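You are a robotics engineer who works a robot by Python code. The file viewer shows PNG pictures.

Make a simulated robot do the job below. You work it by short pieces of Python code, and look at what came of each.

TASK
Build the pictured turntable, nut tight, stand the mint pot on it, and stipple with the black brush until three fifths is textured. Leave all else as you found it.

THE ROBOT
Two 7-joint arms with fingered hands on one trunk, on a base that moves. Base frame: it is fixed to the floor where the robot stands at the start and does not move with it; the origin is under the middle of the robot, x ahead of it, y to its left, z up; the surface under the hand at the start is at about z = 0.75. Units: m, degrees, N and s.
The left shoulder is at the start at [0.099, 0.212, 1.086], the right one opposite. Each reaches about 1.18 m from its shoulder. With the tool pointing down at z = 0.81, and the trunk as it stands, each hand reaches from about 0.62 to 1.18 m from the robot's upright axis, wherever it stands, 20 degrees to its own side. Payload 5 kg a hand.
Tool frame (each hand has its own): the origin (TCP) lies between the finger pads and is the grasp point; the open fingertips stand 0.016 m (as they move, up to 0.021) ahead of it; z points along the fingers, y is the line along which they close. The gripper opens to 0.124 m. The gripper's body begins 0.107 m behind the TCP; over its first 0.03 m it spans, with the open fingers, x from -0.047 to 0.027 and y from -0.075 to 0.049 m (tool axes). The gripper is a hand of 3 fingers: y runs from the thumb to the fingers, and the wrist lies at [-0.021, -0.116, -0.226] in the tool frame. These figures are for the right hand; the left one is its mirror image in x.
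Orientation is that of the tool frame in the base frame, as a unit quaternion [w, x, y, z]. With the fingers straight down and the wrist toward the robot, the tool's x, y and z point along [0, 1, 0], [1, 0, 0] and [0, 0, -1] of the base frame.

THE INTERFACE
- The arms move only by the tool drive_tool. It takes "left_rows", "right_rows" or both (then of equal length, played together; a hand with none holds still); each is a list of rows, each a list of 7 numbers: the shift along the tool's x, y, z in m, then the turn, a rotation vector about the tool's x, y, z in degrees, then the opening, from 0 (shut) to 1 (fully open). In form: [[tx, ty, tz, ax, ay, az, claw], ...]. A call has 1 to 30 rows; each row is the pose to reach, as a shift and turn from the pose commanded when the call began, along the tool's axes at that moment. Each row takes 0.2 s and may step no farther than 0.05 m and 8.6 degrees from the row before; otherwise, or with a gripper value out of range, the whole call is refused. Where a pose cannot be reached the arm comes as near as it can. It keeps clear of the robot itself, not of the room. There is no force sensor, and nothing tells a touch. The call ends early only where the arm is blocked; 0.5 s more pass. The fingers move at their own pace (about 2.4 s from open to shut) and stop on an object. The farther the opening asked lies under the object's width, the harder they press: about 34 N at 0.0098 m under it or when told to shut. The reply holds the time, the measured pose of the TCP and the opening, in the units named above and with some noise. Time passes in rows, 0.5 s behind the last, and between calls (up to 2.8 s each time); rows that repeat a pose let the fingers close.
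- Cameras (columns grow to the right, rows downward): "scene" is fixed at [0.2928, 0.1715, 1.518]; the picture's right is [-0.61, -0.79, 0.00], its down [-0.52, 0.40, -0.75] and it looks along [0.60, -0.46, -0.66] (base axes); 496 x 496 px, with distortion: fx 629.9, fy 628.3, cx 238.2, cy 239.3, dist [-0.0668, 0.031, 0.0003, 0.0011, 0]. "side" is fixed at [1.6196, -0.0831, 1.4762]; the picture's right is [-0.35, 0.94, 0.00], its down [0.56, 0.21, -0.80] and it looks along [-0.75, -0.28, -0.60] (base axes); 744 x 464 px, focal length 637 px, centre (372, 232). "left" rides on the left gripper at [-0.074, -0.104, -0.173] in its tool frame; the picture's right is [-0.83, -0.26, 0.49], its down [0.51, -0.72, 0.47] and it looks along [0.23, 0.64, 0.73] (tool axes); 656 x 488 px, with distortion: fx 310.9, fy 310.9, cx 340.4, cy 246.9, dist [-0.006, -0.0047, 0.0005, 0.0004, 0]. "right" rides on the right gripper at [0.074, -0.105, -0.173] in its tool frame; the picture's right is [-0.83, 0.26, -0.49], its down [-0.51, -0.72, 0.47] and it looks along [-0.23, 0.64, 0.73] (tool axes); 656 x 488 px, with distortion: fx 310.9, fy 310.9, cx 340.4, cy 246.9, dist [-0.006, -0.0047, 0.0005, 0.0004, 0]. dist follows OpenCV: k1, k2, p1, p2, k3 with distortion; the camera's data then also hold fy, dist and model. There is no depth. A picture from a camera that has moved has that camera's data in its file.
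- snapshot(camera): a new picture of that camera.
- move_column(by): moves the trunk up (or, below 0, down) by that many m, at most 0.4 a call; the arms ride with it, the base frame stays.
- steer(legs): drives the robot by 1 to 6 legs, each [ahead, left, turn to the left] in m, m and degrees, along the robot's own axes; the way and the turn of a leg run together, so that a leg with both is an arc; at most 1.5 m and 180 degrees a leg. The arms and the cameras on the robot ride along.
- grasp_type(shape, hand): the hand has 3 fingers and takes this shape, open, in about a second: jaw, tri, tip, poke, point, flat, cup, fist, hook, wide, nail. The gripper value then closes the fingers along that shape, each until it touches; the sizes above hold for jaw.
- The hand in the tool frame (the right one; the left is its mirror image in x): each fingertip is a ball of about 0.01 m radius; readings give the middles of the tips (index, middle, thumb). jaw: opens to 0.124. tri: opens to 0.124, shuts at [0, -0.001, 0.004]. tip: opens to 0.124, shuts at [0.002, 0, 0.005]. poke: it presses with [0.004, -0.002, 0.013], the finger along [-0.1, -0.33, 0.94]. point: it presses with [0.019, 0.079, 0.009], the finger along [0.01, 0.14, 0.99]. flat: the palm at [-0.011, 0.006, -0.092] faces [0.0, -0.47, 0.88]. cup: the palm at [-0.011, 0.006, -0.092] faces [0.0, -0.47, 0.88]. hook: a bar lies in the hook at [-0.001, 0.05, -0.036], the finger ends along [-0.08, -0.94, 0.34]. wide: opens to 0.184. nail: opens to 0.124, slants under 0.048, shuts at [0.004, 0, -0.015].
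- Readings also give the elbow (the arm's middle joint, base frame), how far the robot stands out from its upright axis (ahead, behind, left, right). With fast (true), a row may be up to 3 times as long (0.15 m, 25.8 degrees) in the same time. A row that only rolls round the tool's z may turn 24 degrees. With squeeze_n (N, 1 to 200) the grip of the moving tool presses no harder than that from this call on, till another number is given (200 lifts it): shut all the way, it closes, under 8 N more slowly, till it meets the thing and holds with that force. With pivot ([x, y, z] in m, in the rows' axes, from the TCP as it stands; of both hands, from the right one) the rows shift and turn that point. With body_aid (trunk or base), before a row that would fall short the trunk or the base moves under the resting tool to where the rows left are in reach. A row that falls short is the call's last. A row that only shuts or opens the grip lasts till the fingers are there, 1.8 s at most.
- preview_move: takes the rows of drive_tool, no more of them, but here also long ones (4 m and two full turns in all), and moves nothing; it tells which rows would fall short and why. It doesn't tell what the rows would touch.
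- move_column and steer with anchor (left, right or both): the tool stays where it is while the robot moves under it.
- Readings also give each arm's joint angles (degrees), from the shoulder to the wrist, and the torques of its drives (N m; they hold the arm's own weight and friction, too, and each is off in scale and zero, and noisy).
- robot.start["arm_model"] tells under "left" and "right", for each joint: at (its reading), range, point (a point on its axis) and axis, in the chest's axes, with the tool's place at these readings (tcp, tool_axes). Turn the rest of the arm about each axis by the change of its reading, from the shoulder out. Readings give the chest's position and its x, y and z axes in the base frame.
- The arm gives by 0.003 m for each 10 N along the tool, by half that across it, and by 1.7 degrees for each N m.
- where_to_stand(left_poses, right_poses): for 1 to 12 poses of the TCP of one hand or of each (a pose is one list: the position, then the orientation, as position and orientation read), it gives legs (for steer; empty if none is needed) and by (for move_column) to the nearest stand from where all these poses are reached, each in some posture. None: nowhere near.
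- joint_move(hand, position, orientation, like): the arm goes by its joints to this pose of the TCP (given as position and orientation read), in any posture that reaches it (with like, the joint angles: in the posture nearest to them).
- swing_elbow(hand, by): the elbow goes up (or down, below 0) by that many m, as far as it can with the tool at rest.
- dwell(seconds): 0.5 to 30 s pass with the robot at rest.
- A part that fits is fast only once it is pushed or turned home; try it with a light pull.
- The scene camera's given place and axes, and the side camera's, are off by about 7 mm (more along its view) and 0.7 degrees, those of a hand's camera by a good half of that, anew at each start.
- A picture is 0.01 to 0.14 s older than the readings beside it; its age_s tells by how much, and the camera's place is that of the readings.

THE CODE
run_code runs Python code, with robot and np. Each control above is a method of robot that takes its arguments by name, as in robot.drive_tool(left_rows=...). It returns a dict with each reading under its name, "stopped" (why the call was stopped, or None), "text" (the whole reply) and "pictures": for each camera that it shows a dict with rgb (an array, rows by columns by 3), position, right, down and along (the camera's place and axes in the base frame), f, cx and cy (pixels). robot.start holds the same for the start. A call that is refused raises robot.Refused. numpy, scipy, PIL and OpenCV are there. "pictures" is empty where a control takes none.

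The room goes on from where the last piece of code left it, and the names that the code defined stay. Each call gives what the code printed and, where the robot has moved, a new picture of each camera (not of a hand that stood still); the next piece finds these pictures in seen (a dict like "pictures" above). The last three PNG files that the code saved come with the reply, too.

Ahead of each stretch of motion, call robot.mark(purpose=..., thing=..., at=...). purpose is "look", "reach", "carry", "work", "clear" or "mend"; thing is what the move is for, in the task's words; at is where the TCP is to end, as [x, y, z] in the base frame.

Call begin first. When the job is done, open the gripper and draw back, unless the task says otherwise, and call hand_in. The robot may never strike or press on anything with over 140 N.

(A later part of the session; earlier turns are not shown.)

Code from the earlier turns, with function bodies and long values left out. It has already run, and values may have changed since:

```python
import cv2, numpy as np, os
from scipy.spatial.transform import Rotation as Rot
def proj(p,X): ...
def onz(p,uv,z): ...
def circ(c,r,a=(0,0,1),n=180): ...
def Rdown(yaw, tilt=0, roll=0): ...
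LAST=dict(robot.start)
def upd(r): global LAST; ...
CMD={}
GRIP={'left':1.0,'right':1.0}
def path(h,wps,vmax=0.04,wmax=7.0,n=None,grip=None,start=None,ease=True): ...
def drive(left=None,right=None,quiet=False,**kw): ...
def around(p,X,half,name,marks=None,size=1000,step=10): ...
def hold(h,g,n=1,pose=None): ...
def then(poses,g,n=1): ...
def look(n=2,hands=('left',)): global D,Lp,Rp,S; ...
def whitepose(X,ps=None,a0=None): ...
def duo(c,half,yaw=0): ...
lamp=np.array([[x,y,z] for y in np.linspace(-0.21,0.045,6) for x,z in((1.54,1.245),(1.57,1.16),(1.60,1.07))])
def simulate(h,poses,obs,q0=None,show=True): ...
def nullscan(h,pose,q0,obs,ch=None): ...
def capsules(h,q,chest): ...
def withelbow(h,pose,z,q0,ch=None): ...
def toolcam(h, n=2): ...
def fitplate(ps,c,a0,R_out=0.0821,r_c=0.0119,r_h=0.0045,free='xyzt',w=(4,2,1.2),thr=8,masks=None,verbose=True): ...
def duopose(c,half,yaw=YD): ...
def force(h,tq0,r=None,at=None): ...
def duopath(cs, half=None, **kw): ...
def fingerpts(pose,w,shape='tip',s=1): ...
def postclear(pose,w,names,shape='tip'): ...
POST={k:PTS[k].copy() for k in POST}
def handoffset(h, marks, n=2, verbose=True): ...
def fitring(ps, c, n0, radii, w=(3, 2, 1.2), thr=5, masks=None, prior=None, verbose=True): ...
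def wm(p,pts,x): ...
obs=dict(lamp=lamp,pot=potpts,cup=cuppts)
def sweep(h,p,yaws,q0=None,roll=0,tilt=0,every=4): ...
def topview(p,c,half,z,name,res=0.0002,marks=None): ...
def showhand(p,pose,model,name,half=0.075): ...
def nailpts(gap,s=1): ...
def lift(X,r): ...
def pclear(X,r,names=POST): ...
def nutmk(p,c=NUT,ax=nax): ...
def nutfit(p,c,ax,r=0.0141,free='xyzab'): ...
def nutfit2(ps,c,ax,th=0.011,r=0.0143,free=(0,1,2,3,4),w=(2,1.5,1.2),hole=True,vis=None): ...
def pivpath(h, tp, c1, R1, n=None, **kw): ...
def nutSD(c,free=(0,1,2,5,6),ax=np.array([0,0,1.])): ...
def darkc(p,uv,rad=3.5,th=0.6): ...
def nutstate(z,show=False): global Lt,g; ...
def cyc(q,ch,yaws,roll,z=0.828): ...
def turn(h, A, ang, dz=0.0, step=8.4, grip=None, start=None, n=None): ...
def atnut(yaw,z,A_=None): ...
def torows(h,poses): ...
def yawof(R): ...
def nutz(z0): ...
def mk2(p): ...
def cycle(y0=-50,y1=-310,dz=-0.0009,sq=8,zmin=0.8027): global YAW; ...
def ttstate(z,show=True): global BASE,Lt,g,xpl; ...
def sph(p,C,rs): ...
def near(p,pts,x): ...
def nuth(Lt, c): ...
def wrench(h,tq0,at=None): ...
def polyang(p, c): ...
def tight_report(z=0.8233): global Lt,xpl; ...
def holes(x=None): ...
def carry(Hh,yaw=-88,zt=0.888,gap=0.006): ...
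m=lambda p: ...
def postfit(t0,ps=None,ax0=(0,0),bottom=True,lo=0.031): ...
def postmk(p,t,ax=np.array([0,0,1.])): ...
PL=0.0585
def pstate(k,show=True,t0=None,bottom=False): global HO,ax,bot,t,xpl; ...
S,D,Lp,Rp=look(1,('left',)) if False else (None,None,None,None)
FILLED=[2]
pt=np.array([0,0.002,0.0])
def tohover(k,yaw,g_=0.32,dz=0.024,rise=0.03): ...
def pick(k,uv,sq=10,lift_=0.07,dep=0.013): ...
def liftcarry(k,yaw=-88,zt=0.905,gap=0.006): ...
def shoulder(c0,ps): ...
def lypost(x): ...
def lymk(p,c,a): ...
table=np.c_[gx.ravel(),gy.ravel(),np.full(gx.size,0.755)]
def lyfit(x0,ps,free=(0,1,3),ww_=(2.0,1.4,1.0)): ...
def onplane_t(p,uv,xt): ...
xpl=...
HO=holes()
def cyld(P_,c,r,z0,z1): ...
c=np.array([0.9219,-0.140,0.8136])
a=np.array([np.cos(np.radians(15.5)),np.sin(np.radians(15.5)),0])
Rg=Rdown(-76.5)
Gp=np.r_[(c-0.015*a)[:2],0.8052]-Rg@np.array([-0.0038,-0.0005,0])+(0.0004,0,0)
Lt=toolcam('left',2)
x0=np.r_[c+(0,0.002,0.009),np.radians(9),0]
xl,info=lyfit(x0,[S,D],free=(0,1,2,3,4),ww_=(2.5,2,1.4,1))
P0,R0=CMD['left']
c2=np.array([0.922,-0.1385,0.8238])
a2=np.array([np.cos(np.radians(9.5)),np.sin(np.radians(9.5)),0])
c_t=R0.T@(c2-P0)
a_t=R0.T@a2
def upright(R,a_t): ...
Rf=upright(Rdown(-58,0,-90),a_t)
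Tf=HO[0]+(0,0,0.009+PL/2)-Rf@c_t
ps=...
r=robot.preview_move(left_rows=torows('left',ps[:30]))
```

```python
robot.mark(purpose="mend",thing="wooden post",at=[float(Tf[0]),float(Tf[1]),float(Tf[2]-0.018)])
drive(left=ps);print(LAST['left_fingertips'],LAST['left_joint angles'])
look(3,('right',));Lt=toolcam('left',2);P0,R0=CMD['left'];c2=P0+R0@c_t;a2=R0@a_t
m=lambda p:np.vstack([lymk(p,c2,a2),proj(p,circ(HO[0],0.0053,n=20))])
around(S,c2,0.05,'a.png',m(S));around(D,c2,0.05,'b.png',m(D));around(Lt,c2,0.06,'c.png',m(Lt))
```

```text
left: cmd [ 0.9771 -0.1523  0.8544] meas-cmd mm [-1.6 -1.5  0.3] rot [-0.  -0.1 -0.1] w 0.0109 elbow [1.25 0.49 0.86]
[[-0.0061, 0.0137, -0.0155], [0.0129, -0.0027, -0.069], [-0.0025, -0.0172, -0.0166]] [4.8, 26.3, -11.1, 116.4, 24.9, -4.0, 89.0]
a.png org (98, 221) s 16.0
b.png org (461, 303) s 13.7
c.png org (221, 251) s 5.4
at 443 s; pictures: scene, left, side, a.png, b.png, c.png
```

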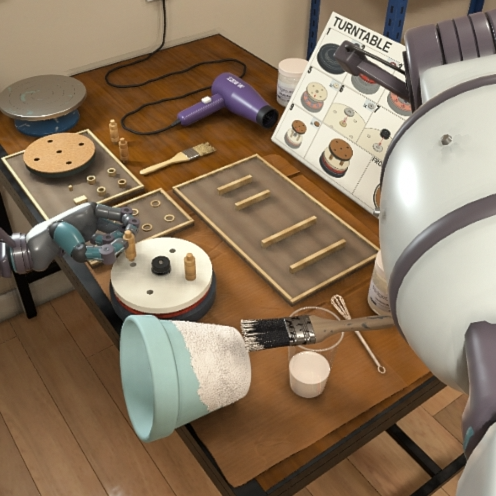

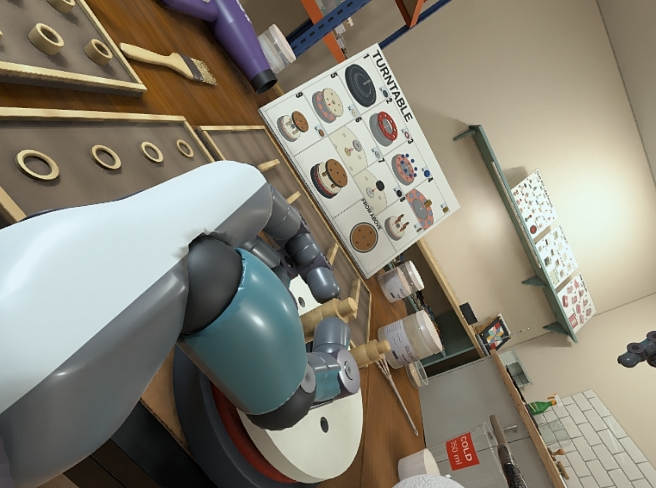

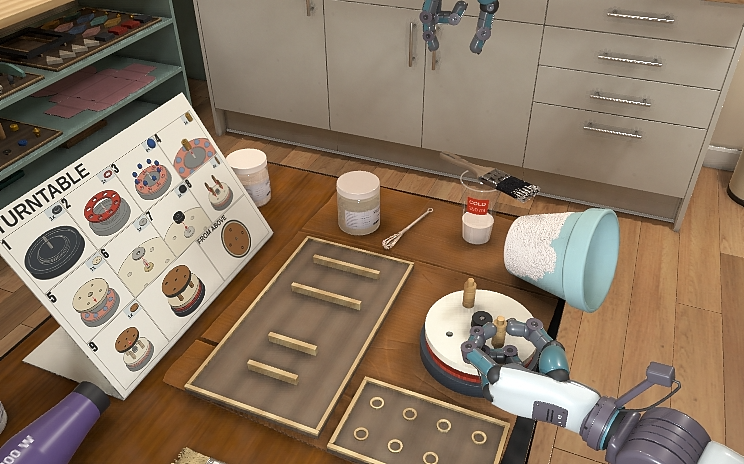

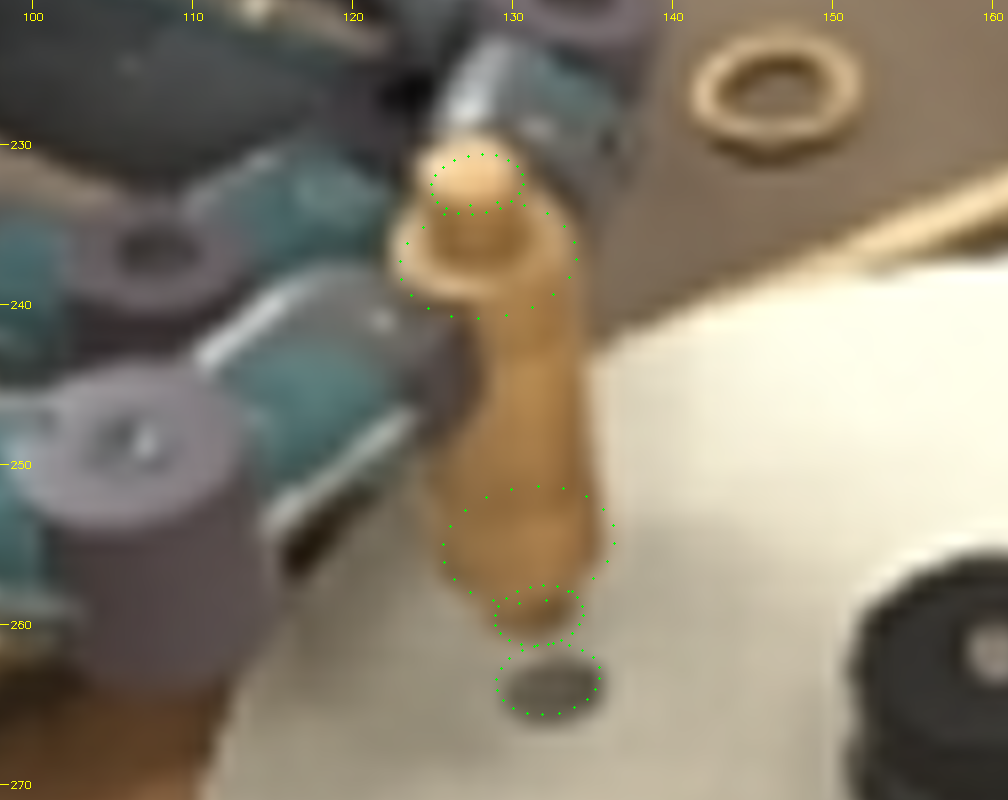

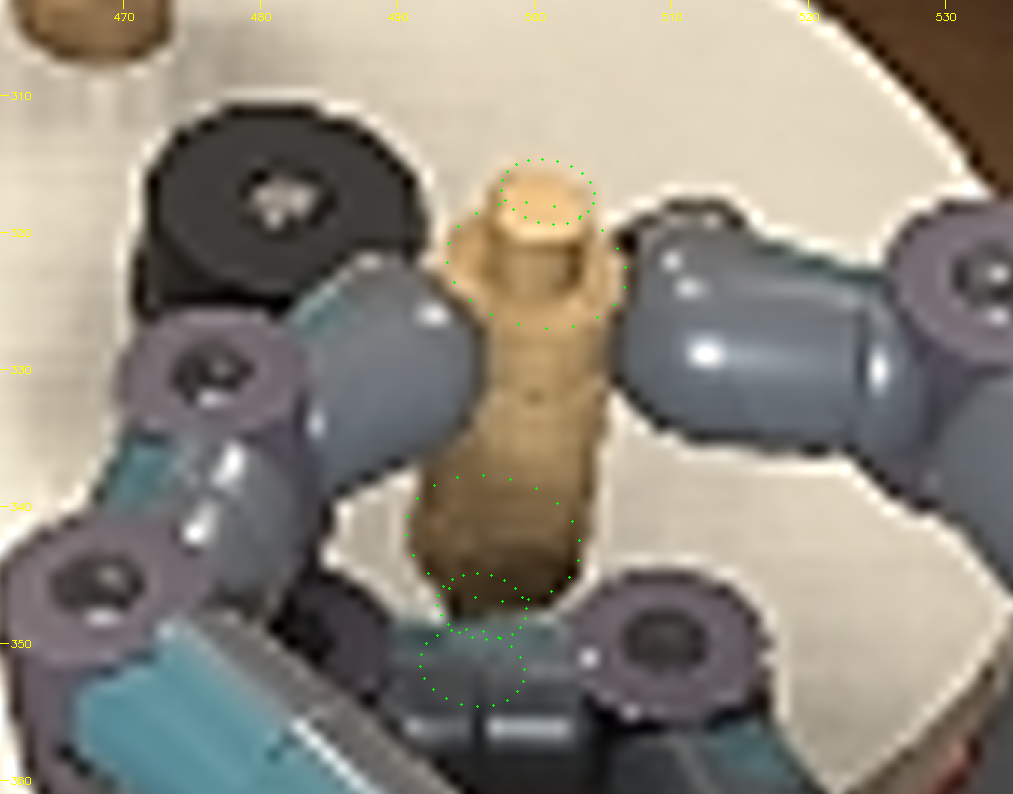

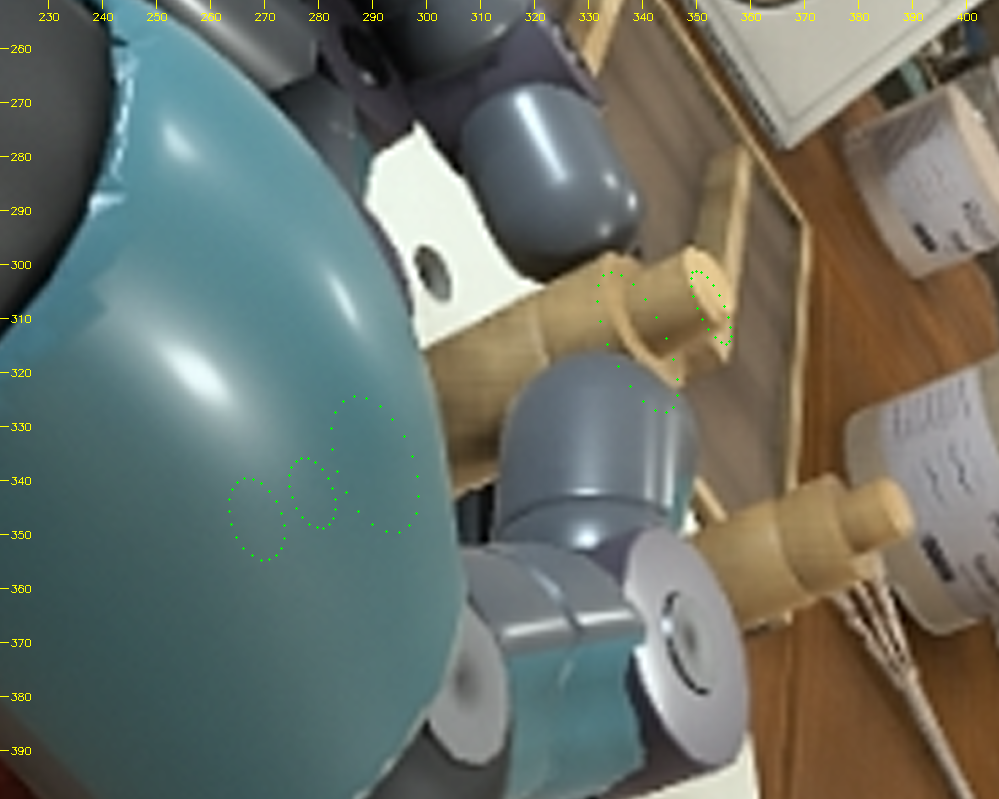

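```python
def plate(skip):
    global xpl,HO
    xpl,_=fitplate([S,D],xpl[:3],np.degrees(xpl[3]),r_c=0,r_h=0.0053,free='xyt',w=(2.5,1.8,1.2),verbose=False,masks=lambda p,P_,j,x:np.full(len(P_),(j==0) or ((j-1) not in FILLED and (p is S or (j-1) not in skip))));HO=holes();print('plate',xpl[:3].round(4),round(np.degrees(xpl[3]),1))
look(6,());plate([0,1])
t,ax,bot,info=postfit(c2+(0.0015,0,PL/2),bottom=True,lo=0.028);print(t.round(4),np.degrees(ax[:2]).round(1),((bot-HO[0])*1e3).round(1),info)
m=lambda p:np.vstack([postmk(p,t,ax),proj(p,circ(HO[0],0.0053,n=20))])
around(S,t-(0,0,0.035),0.04,'a.png',m(S));around(D,t-(0,0,0.035),0.04,'b.png',m(D))
print(onz(S,np.array((132.5,264.0)),0.805),HO[0])
```

```text
plate [ 0.9409 -0.1749  0.8051] 37.1
[ 0.9848 -0.1446  0.8735] [ 2.1 -0.2] [ 1.8  0.3 10. ] (125, 0.16)
a.png org (104, 227) s 20.1
b.png org (468, 312) s 17.1
[ 0.9812 -0.1446  0.805 ] [ 0.9807 -0.1447  0.8051]
at 443 s; pictures: a.png, b.png
```

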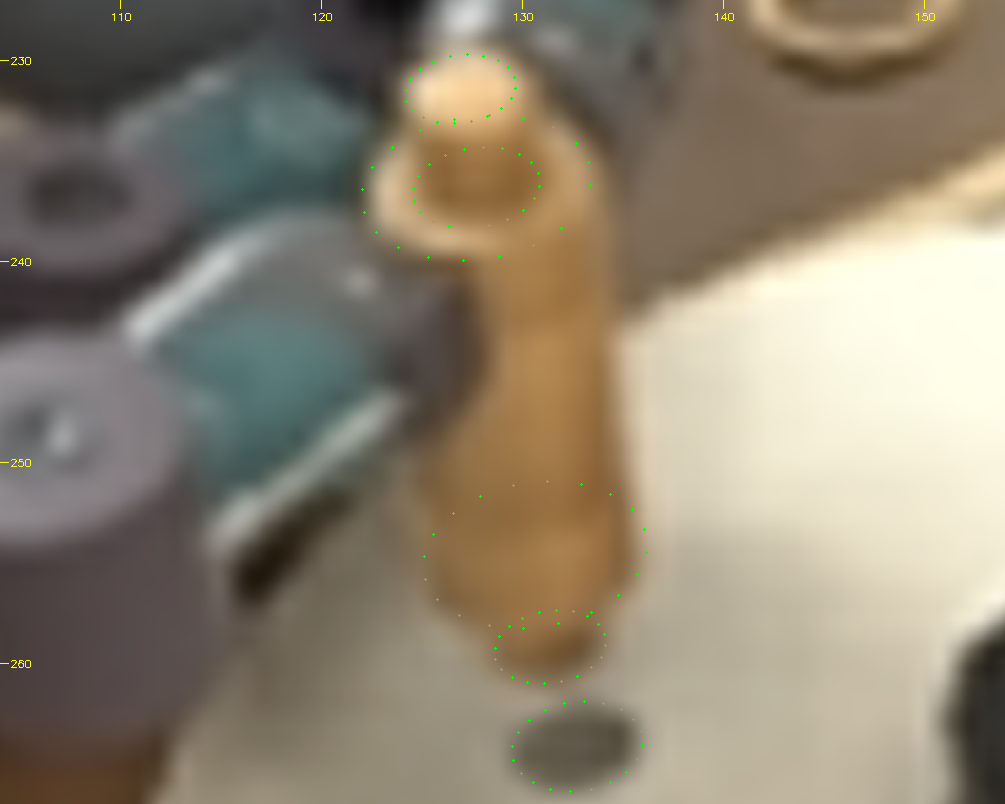

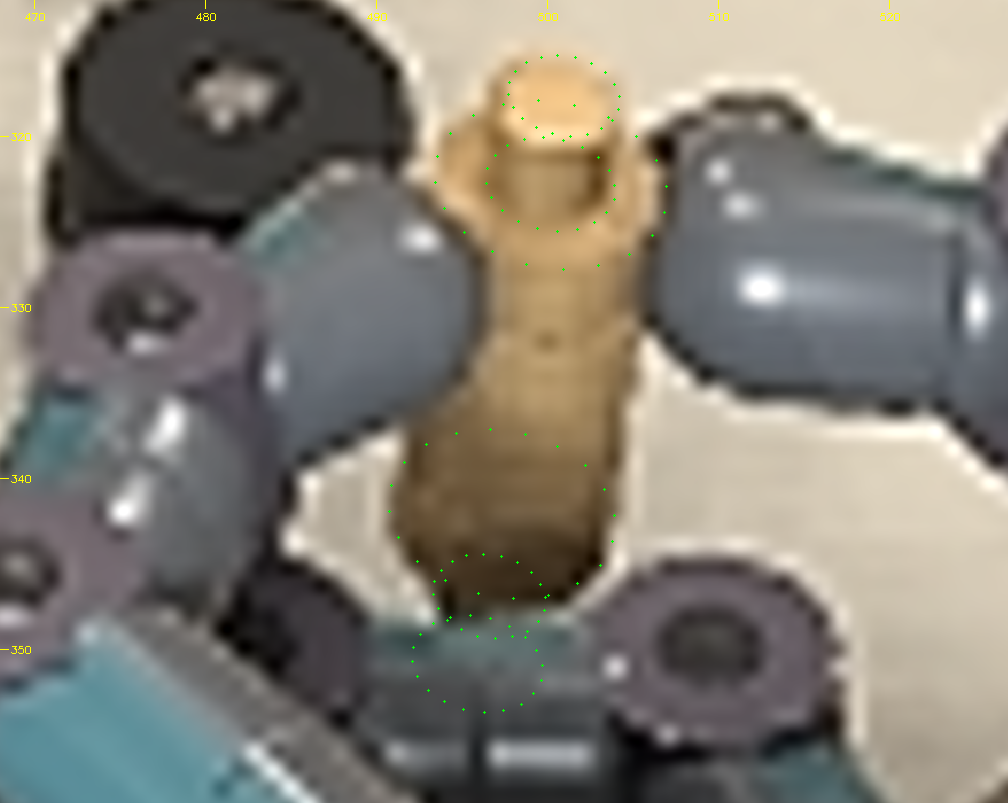

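```python
P0,R0=CMD['left'];bt=R0.T@(bot-P0);R1=Rot.from_rotvec(np.radians([0,-1.6,0])).as_matrix()@R0
drive(left=pivpath('left',bt,bot+(-0.0014,-0.0002,-0.008),R1,n=3))
look(6,());plate([0,1])
t,ax,bot,info=postfit(t+(-0.003,0,-0.008),bottom=True,lo=0.028);print(t.round(4),np.degrees(ax[:2]).round(1),((bot-HO[0])*1e3).round(1),info)
around(S,t-(0,0,0.035),0.04,'a.png',m(S));around(D,t-(0,0,0.035),0.04,'b.png',m(D));tq0=np.array(LAST['left_joint torques'])
```

```text
left: cmd [ 0.9746 -0.1525  0.8462] meas-cmd mm [-2.   1.1 -0.4] rot [ 0.  -0.1  0.2] w 0.0109 elbow [1.25 0.48 0.86]
plate [ 0.9409 -0.1748  0.8051] 37.1
[ 0.9813 -0.1439  0.8644] [ 2.8 -0.3] [-2.3  1.   0.9] (118, 0.09)
a.png org (105, 233) s 20.1
b.png org (469, 315) s 17.3
at 444 s; pictures: scene, left, side, a.png, b.png
```

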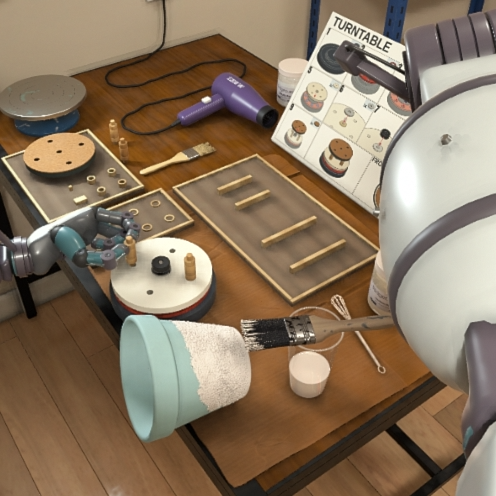

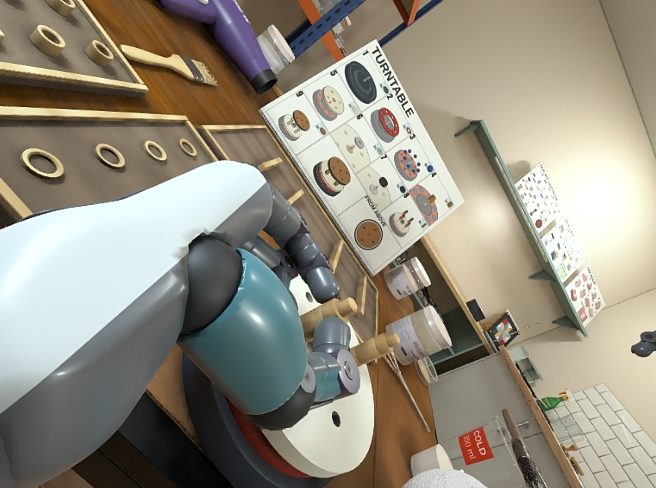

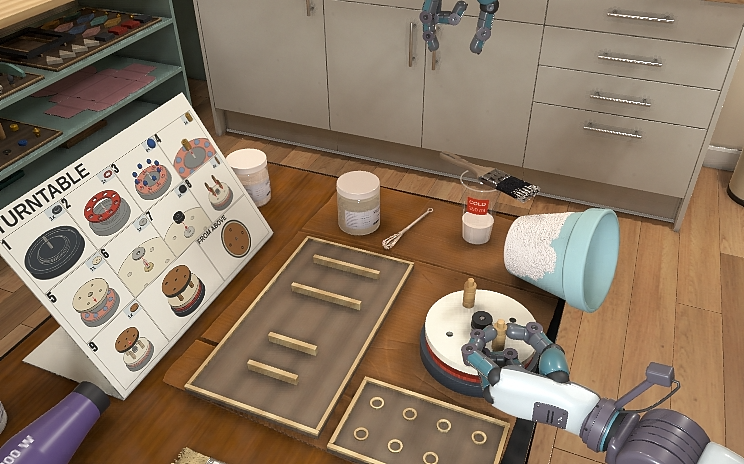

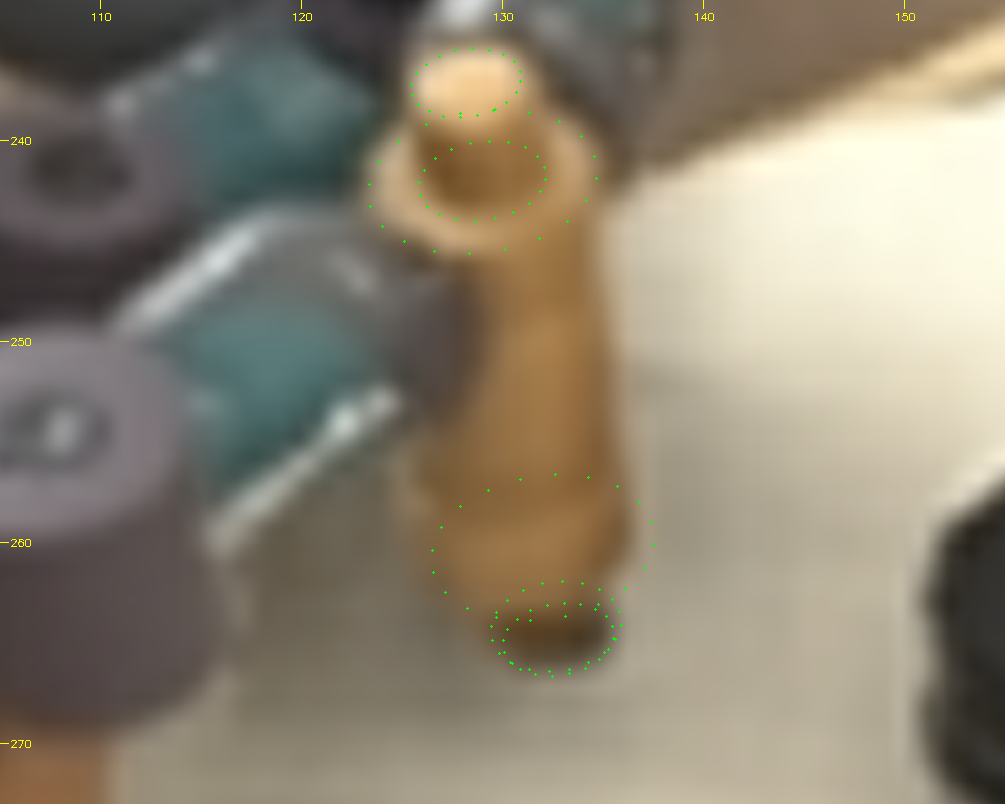

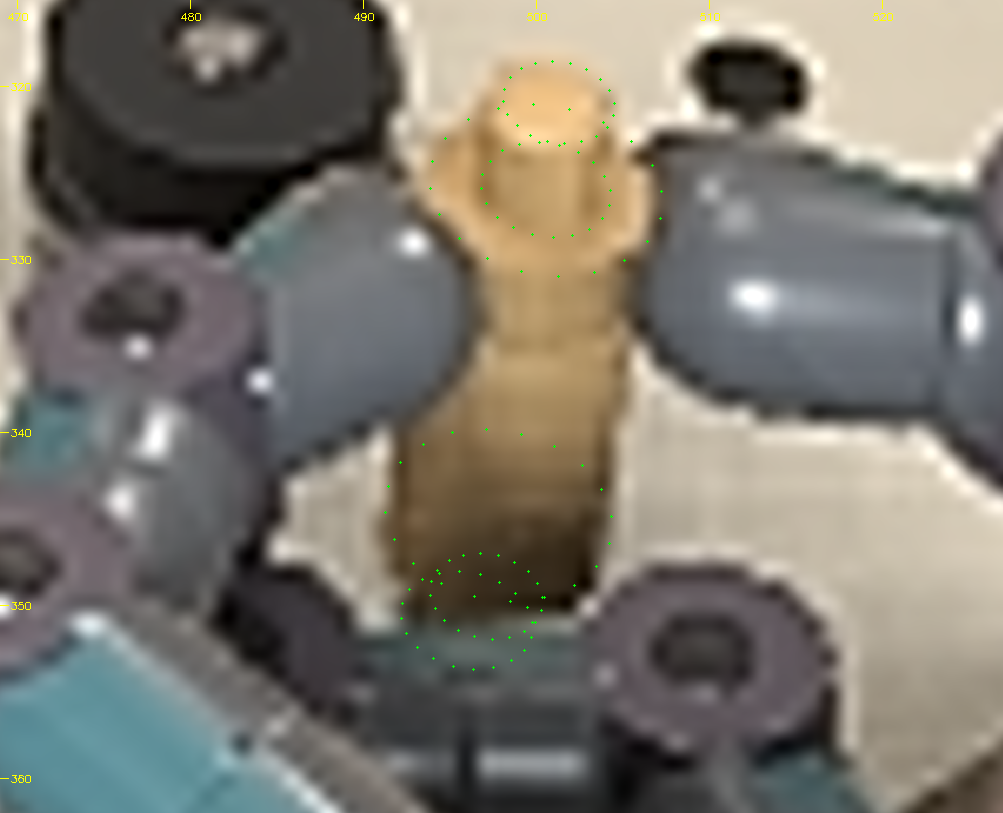

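```python
P0,R0=CMD['left']
drive(left=[(P0+(0.0002,-0.0006,-z),R0,0.0) for z in (0.001,0.003,0.005)]);print('F',force('left',tq0).round(1),LAST['left_fingertips'])
look(4,());plate([0,1])
t,ax,bot,info=postfit(t+(0,0,-0.005),bottom=False,lo=0.028);print(t.round(4),np.degrees(ax[:2]).round(1),((bot-HO[0])*1e3).round(1),info)
around(S,t-(0,0,0.035),0.04,'a.png',m(S));around(D,t-(0,0,0.035),0.04,'b.png',m(D))
```

```text
left: cmd [ 0.9748 -0.1531  0.8412] meas-cmd mm [-0.7  0.5 -0.2] rot [ 0.  -0.1  0.2] w 0.0109 elbow [1.25 0.49 0.86]
F [-1.2 -2.4 -0.1] [[-0.0061, 0.0137, -0.0155], [0.0129, -0.0027, -0.069], [-0.0025, -0.0172, -0.0166]]
plate [ 0.9421 -0.1739  0.8051] 37.1
[ 0.9817 -0.1445  0.8593] [-0.8 -0.5] [ 0.5 -0.3 -4.3] (126, 0.15)
a.png org (106, 235) s 20.2
b.png org (468, 318) s 17.3
at 444 s; pictures: scene, left, side, a.png, b.png
```

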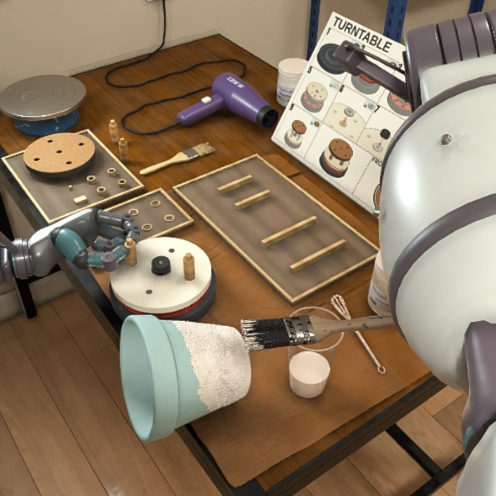

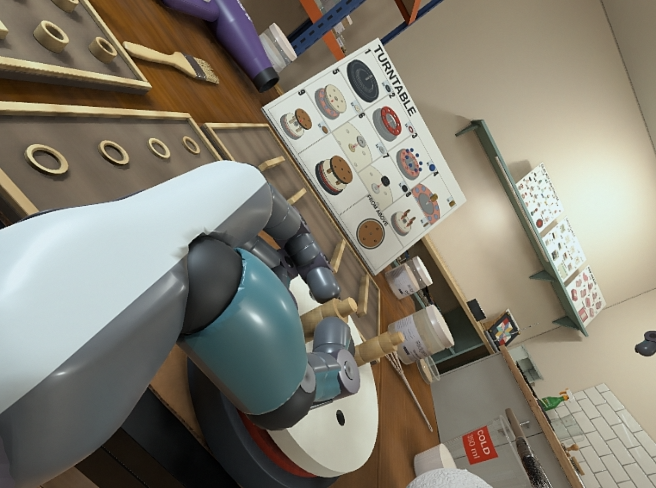

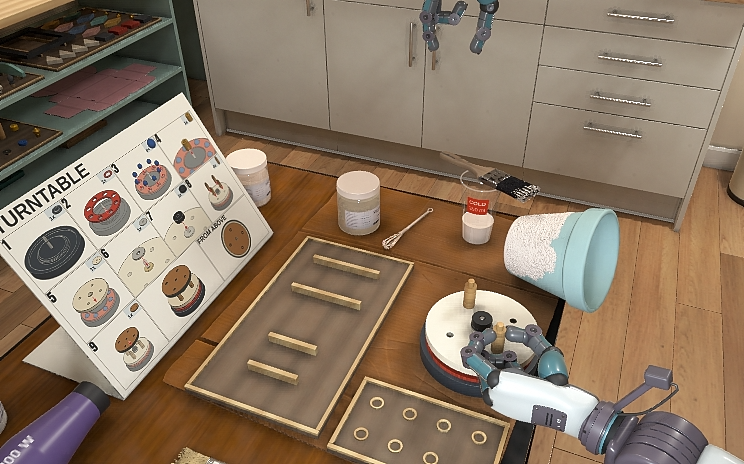

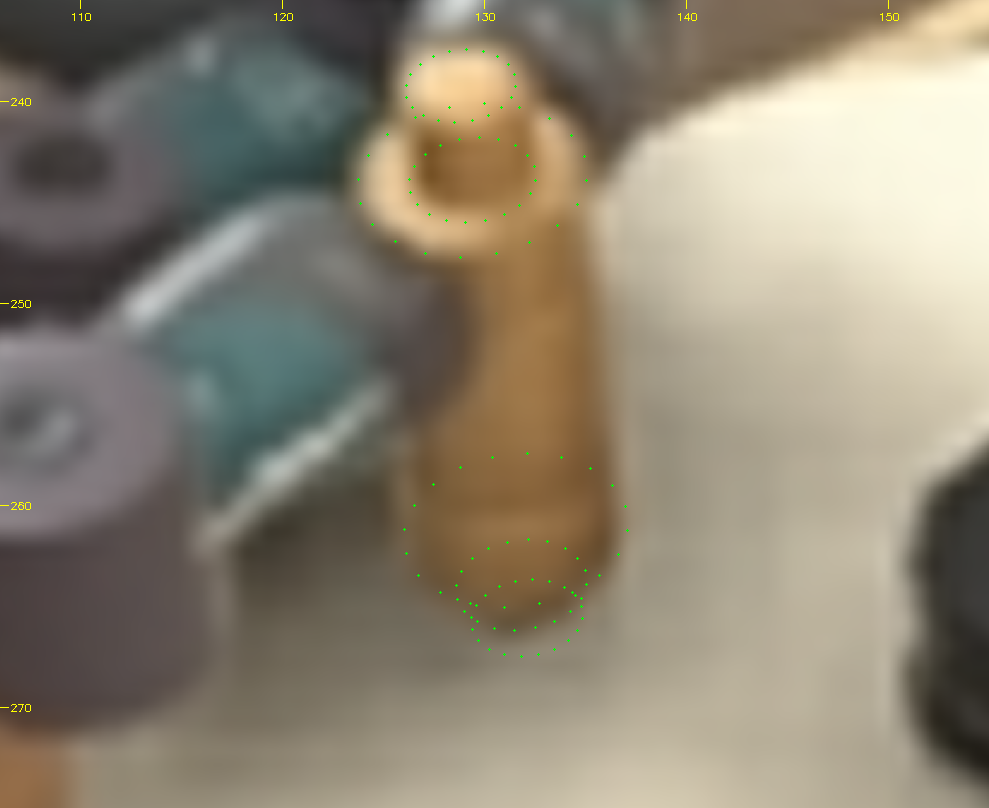

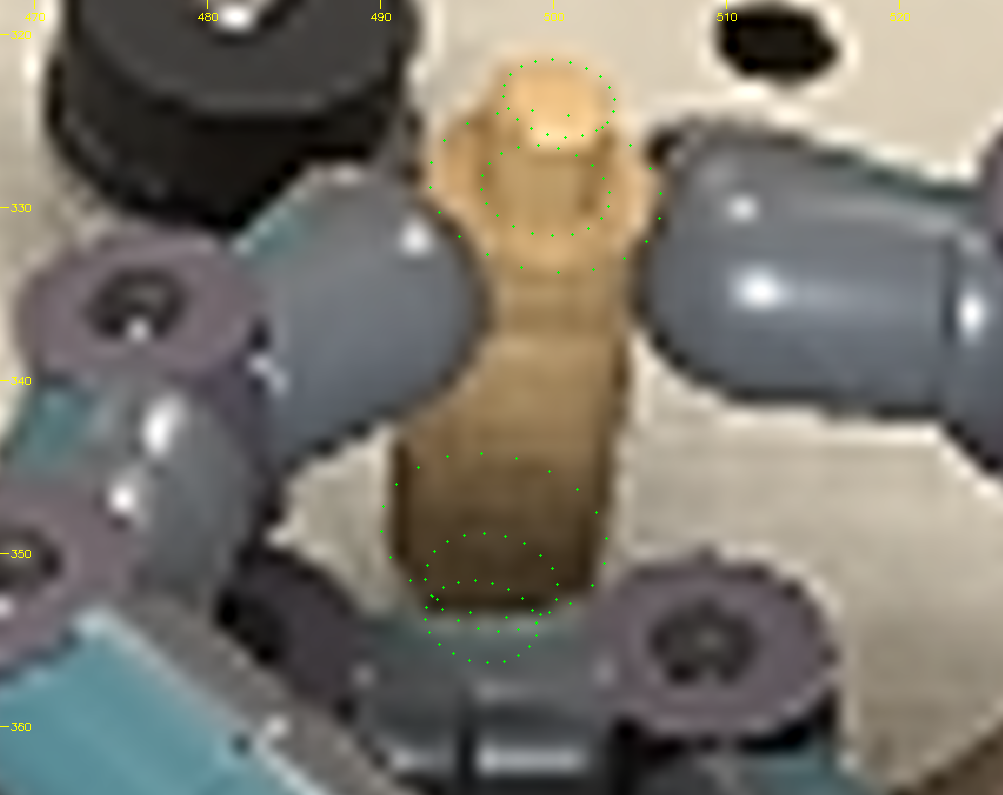

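```python
P0,R0=CMD['left']
print([round((P0+R0@np.array(v))[2],4) for v in ((0.027,0.038,-0.038),(0.027,0.002,-0.042),(0.024,-0.003,-0.069),(0.037,0.03,-0.1))])
dn=[(P0+(0,0,-z),R0,0.0) for z in (0.003,0.0052)]
drive(left=then(dn,0.28,1));print(LAST['left_fingertips'])
FILLED=[2,0];look(4,());plate([0,1])
t,ax,bot,info=postfit(np.r_[t[:2],0.8535],bottom=False,lo=0.028);print(t.round(4),np.degrees(ax[:2]).round(1),((bot-HO[0])*1e3).round(1),info)
around(S,t-(0,0,0.035),0.04,'a.png',m(S));around(D,t-(0,0,0.035),0.04,'b.png',m(D))
```

```text
[np.float64(0.8131), np.float64(0.8151), np.float64(0.8191), np.float64(0.805)]
left: cmd [ 0.9748 -0.1531  0.836 ] meas-cmd mm [-1.3  1.5  0.6] rot [ 0.  -0.1  0.2] w 0.035 elbow [1.25 0.48 0.86]
[[-0.0042, 0.0264, -0.0148], [0.0135, -0.0046, -0.0581], [-0.0018, -0.0281, -0.0159]]
plate [ 0.9414 -0.1753  0.8051] 36.7
[ 0.982  -0.1451  0.8542] [1.2 1.1] [-0.7 -0.8 -9.4] (126, 0.21)
a.png org (106, 237) s 20.3
b.png org (467, 321) s 17.4
at 446 s; pictures: scene, left, side, a.png, b.png
```

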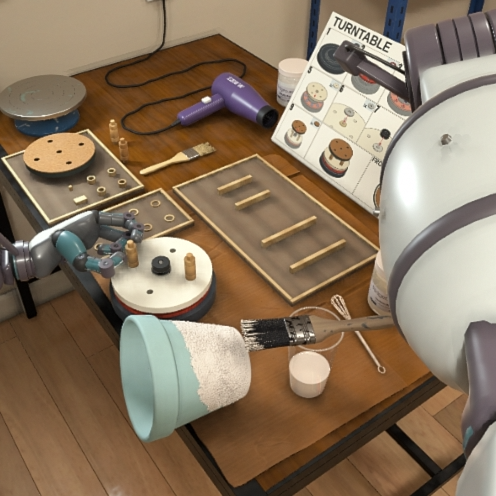

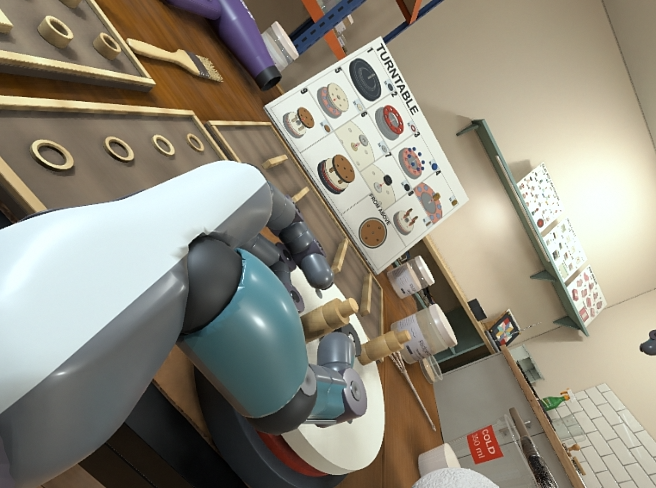

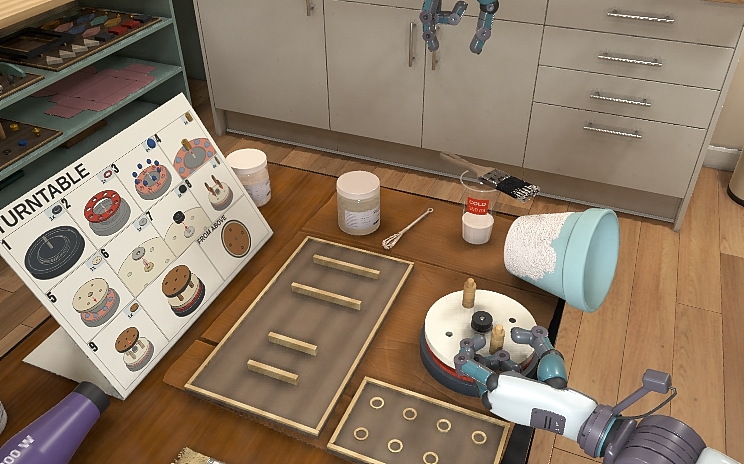

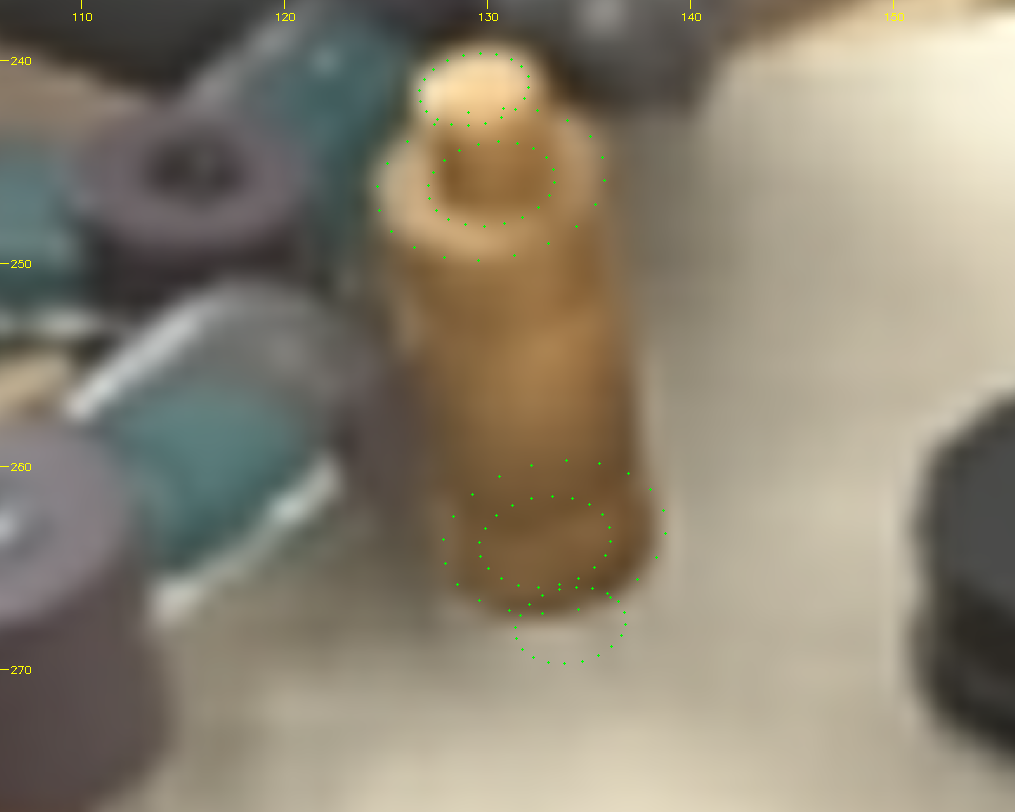

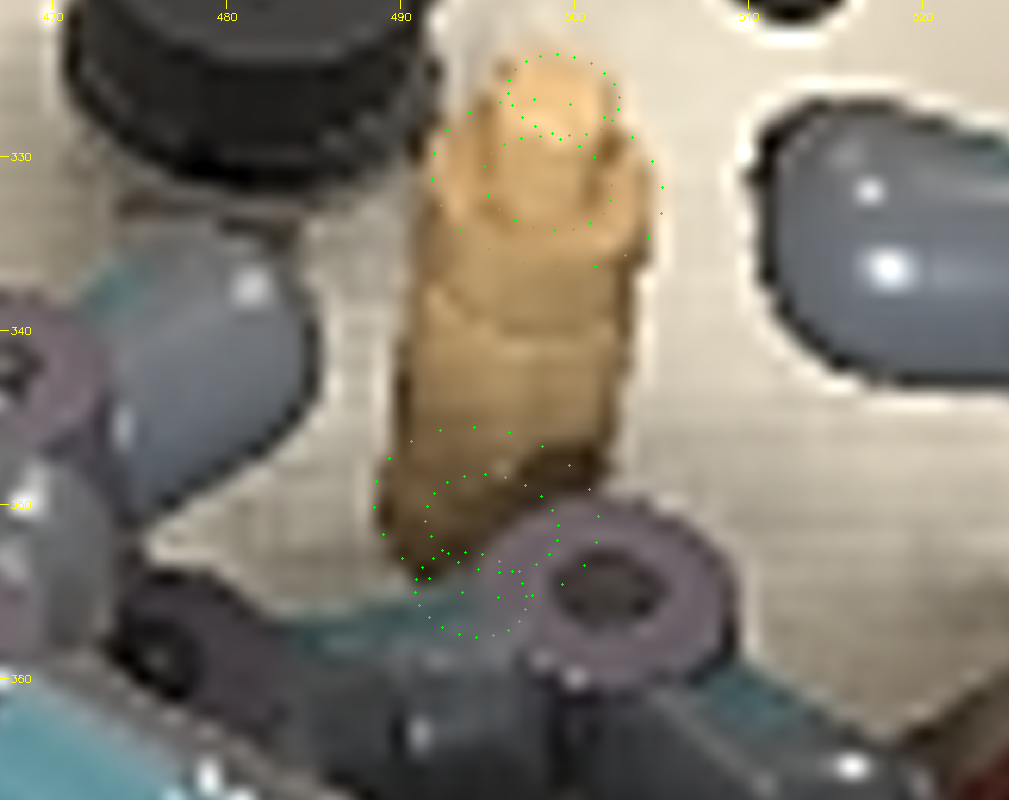

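```python
P0,R0=CMD['left'];Rh=Rdown(-85);Hh=POST['P3']+(0,0,0.05)-Rh@pt;zb=R0[:,2]
ps=path('left',[(P0-0.02*zb+(0,0,0.004),R0),(P0-0.05*zb+(0,0,0.025),R0),((1.16,-0.19,0.89),Rdown(-70,0,-45)),(Hh+(-0.02,0.012,0.01),Rh),(Hh,Rh)],vmax=0.035,wmax=7.5)
q=simulate('left',ps,dict(lamp=lamp,table=table,pot=obs['pot']));print(len(ps))
for p,R,g in ps[:8]: print(p.round(3))
print(robot.preview_move(left_rows=torows('left',ps[:30]))['text'][:300])
```

```text
left q [ 58.  64. -40.  94.  50. -56.  32.] err 0.0001 elbow [1.46 0.23 1.11] xmax 1.50 {'lamp': 0.058, 'table': 0.041, 'pot': 0.121}
17
[ 0.986 -0.146  0.838]
[ 1.009 -0.13   0.856]
[ 1.032 -0.128  0.867]
[ 1.054 -0.133  0.874]
[ 1.077 -0.142  0.88 ]
[ 1.099 -0.154  0.885]
[ 1.121 -0.167  0.888]
[ 1.143 -0.18   0.89 ]
every row is in reach
left fingertips at the last pose, as now bent (base frame): [[1.32, -0.339, 0.872], [1.334, -0.307, 0.916], [1.317, -0.284, 0.874]]
at 446 s; pictures: scene, side
```

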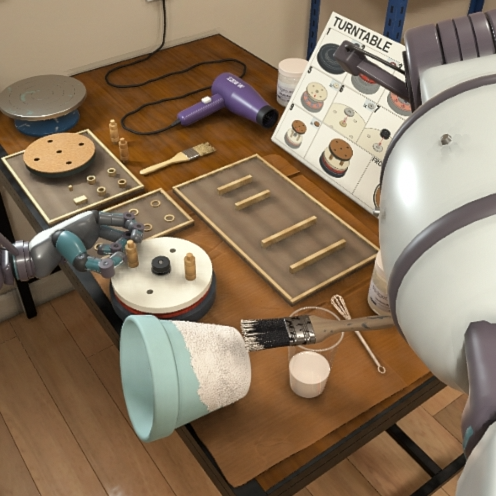

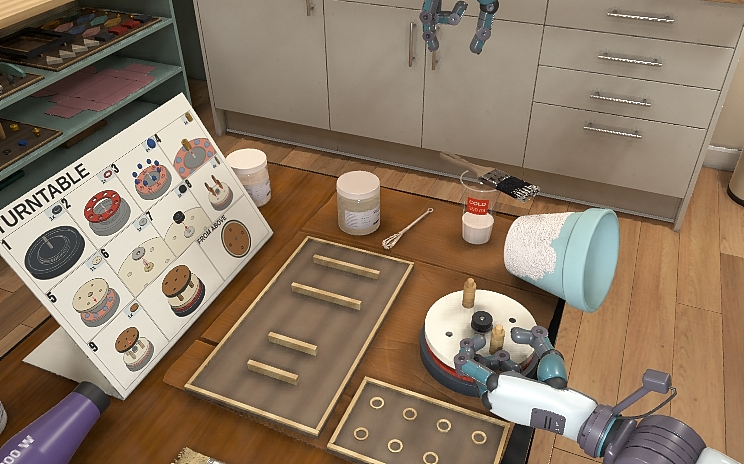

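```python
for yaw in (-85,-75,-65,-55):
  for ym in (-70,-80):
    Rh=Rdown(yaw);Hh=POST['P3']+(0,0,0.05)-Rh@pt
    ps=path('left',[(P0-0.02*zb+(0,0,0.004),R0),(P0-0.05*zb+(0,0,0.025),R0),((1.13,-0.17,0.89),Rdown(ym,0,-35)),(Hh+(-0.06,0.04,0.015),Rh),(Hh,Rh)],vmax=0.035,wmax=7.5)
    print(yaw,ym,len(ps),end=' ');q=simulate('left',ps,dict(lamp=lamp,table=table))
```

```text
-85 -70 19 left q [ 54.  62. -35.  94.  49. -58.  30.] err 0.0001 elbow [1.45 0.23 1.09] xmax 1.48 {'lamp': 0.069, 'table': 0.041}
-85 -80 19 left q [ 57.  63. -40.  94.  50. -56.  32.] err 0.0002 elbow [1.46 0.23 1.1 ] xmax 1.50 {'lamp': 0.059, 'table': 0.041}
-75 -70 19 left q [ 54.  60. -34.  96.  41. -64.  42.] err 0.0001 elbow [1.45 0.23 1.08] xmax 1.48 {'lamp': 0.083, 'table': 0.041}
-75 -80 19 left q [ 57.  62. -39.  96.  42. -62.  44.] err 0.0002 elbow [1.45 0.22 1.09] xmax 1.50 {'lamp': 0.071, 'table': 0.041}
-65 -70 19 left q [ 54.  58. -33.  97.  35. -70.  52.] err 0.0001 elbow [1.44 0.22 1.06] xmax 1.48 {'lamp': 0.097, 'table': 0.041}
-65 -80 19 left q [ 57.  60. -39.  97.  36. -69.  55.] err 0.0002 elbow [1.44 0.22 1.08] xmax 1.50 {'lamp': 0.085, 'table': 0.041}
-55 -70 19 left q [ 54.  55. -33.  97.  29. -77.  61.] err 0.0001 elbow [1.42 0.21 1.05] xmax 1.48 {'lamp': 0.111, 'table': 0.041}
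-55 -80 20 left q [ 57.  58. -39.  97.  31. -76.  64.] err 0.0002 elbow [1.43 0.21 1.07] xmax 1.50 {'lamp': 0.097, 'table': 0.041}
at 446 s; pictures: none, as the robot has not moved
```

```python
Rh=Rdown(-75);Hh=POST['P3']+(0,0,0.05)-Rh@pt
ps=path('left',[(P0-0.02*zb+(0,0,0.004),R0),(P0-0.05*zb+(0,0,0.025),R0),((1.13,-0.17,0.89),Rdown(-70,0,-35)),(Hh+(-0.06,0.04,0.015),Rh),(Hh,Rh)],vmax=0.035,wmax=7.5)
robot.mark(purpose="reach",thing="wooden post",at=[1.3216,-0.3135,0.795])
drive(left=ps)
upd(robot.grasp_type(shape='tri',hand='left'));GRIP['left']=1.0
H2=POST['P3']+(0,0,0.024)-Rh@pt
ps=path('left',[(H2,Rh)],n=5);ps=[(p,R,g) for (p,R,_),g in zip(ps,(0.8,0.65,0.5,0.38,0.32))]
drive(left=then(ps,0.32,2))
Lt=toolcam('left',2);t=POST['P3'];around(Lt,t-(0,0,0.015),0.04,'a.png',proj(Lt,circ(t,0.0043,n=16)));print(LAST['left_fingertips'],LAST['left_joint angles'])
```

```text
left: cmd [ 1.3211 -0.3134  0.8577] meas-cmd mm [0.1 1.4 0.5] rot [ 0.  -0.2  0.1] w 0.0346 elbow [1.45 0.22 1.08]
left: cmd [ 1.3211 -0.3134  0.8317] meas-cmd mm [-0.   1.2  1.5] rot [ 0.  -0.2  0.1] w 0.0413 elbow [1.44 0.23 1.06]
a.png org (307, 289) s 9.5
[[-0.0125, 0.03, 0.0051], [0.0122, 0.0304, 0.0048], [-0.0004, -0.0339, 0.0043]] [51.8, 58.6, -33.5, 95.0, 39.0, -62.5, 41.8]
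at 453 s; pictures: scene, left, side, a.png
```

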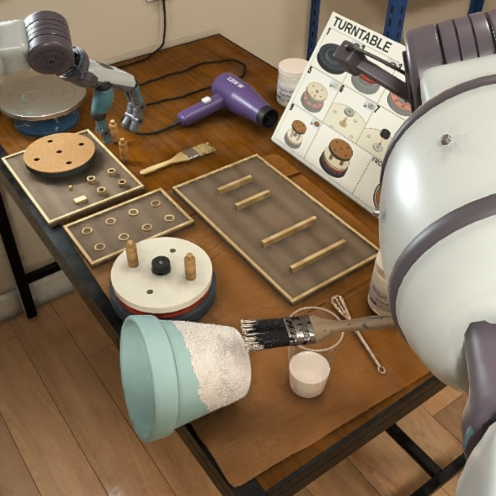

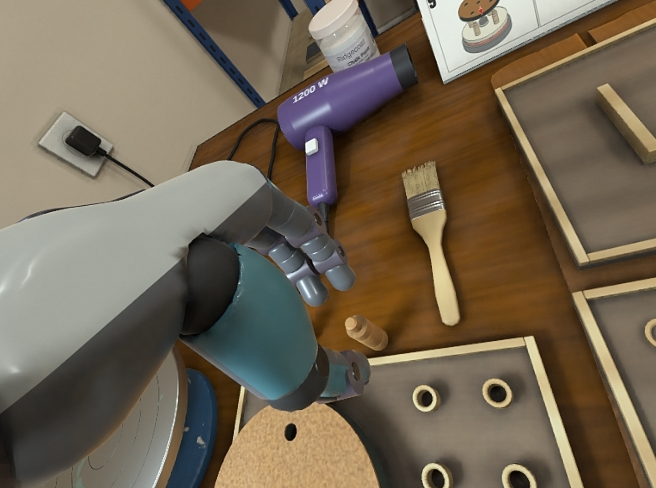

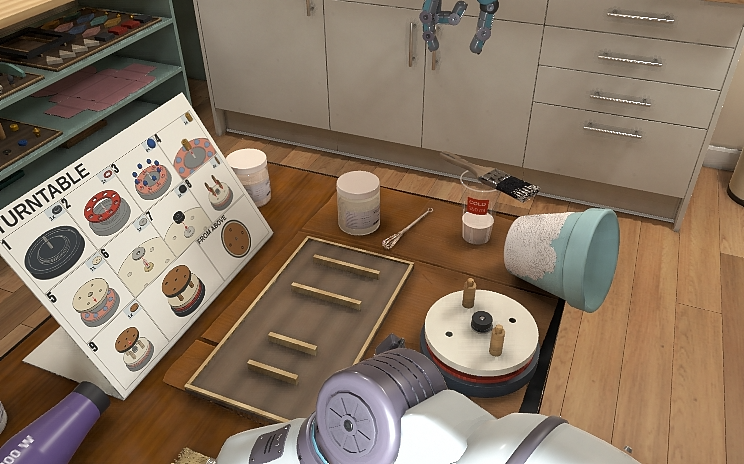

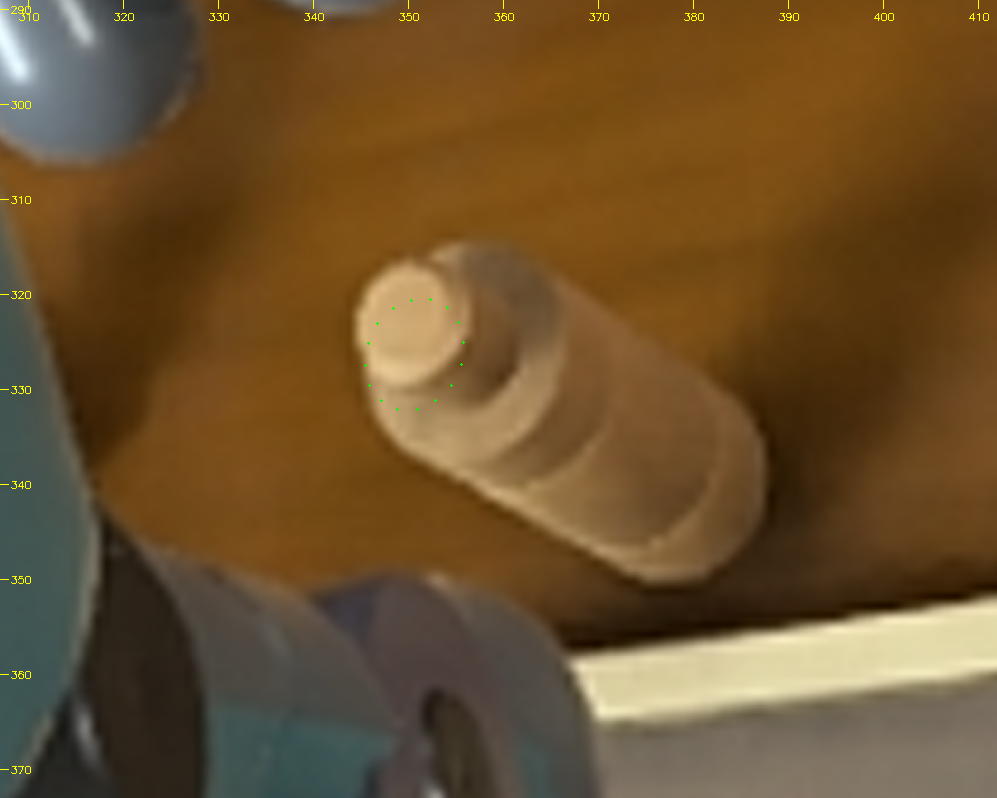

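```python
pt=np.array([0.001,0.0015,0]);POST['P3'][2]=0.8083
Gp,R0=pick('P3',(350.5,323.2))
Lt=toolcam('left',1);around(Lt,Gp-(0,0,0.01),0.04,'a.png')
```

```text
top [ 1.3218 -0.3177  0.8073] was [ 1.3216 -0.3153  0.8083]
left: cmd [ 1.3204 -0.3166  0.7943] meas-cmd mm [-0.2  1.4  1.5] rot [ 0.  -0.2  0.1] w 0.0089 elbow [1.43 0.23 1.05]
[[-0.0128, 0.0151, 0.005], [0.012, 0.0128, 0.0035], [-0.0004, -0.0143, 0.0022]]
a.png org (283, 276) s 8.6
at 456 s; pictures: scene, left, side, a.png
```

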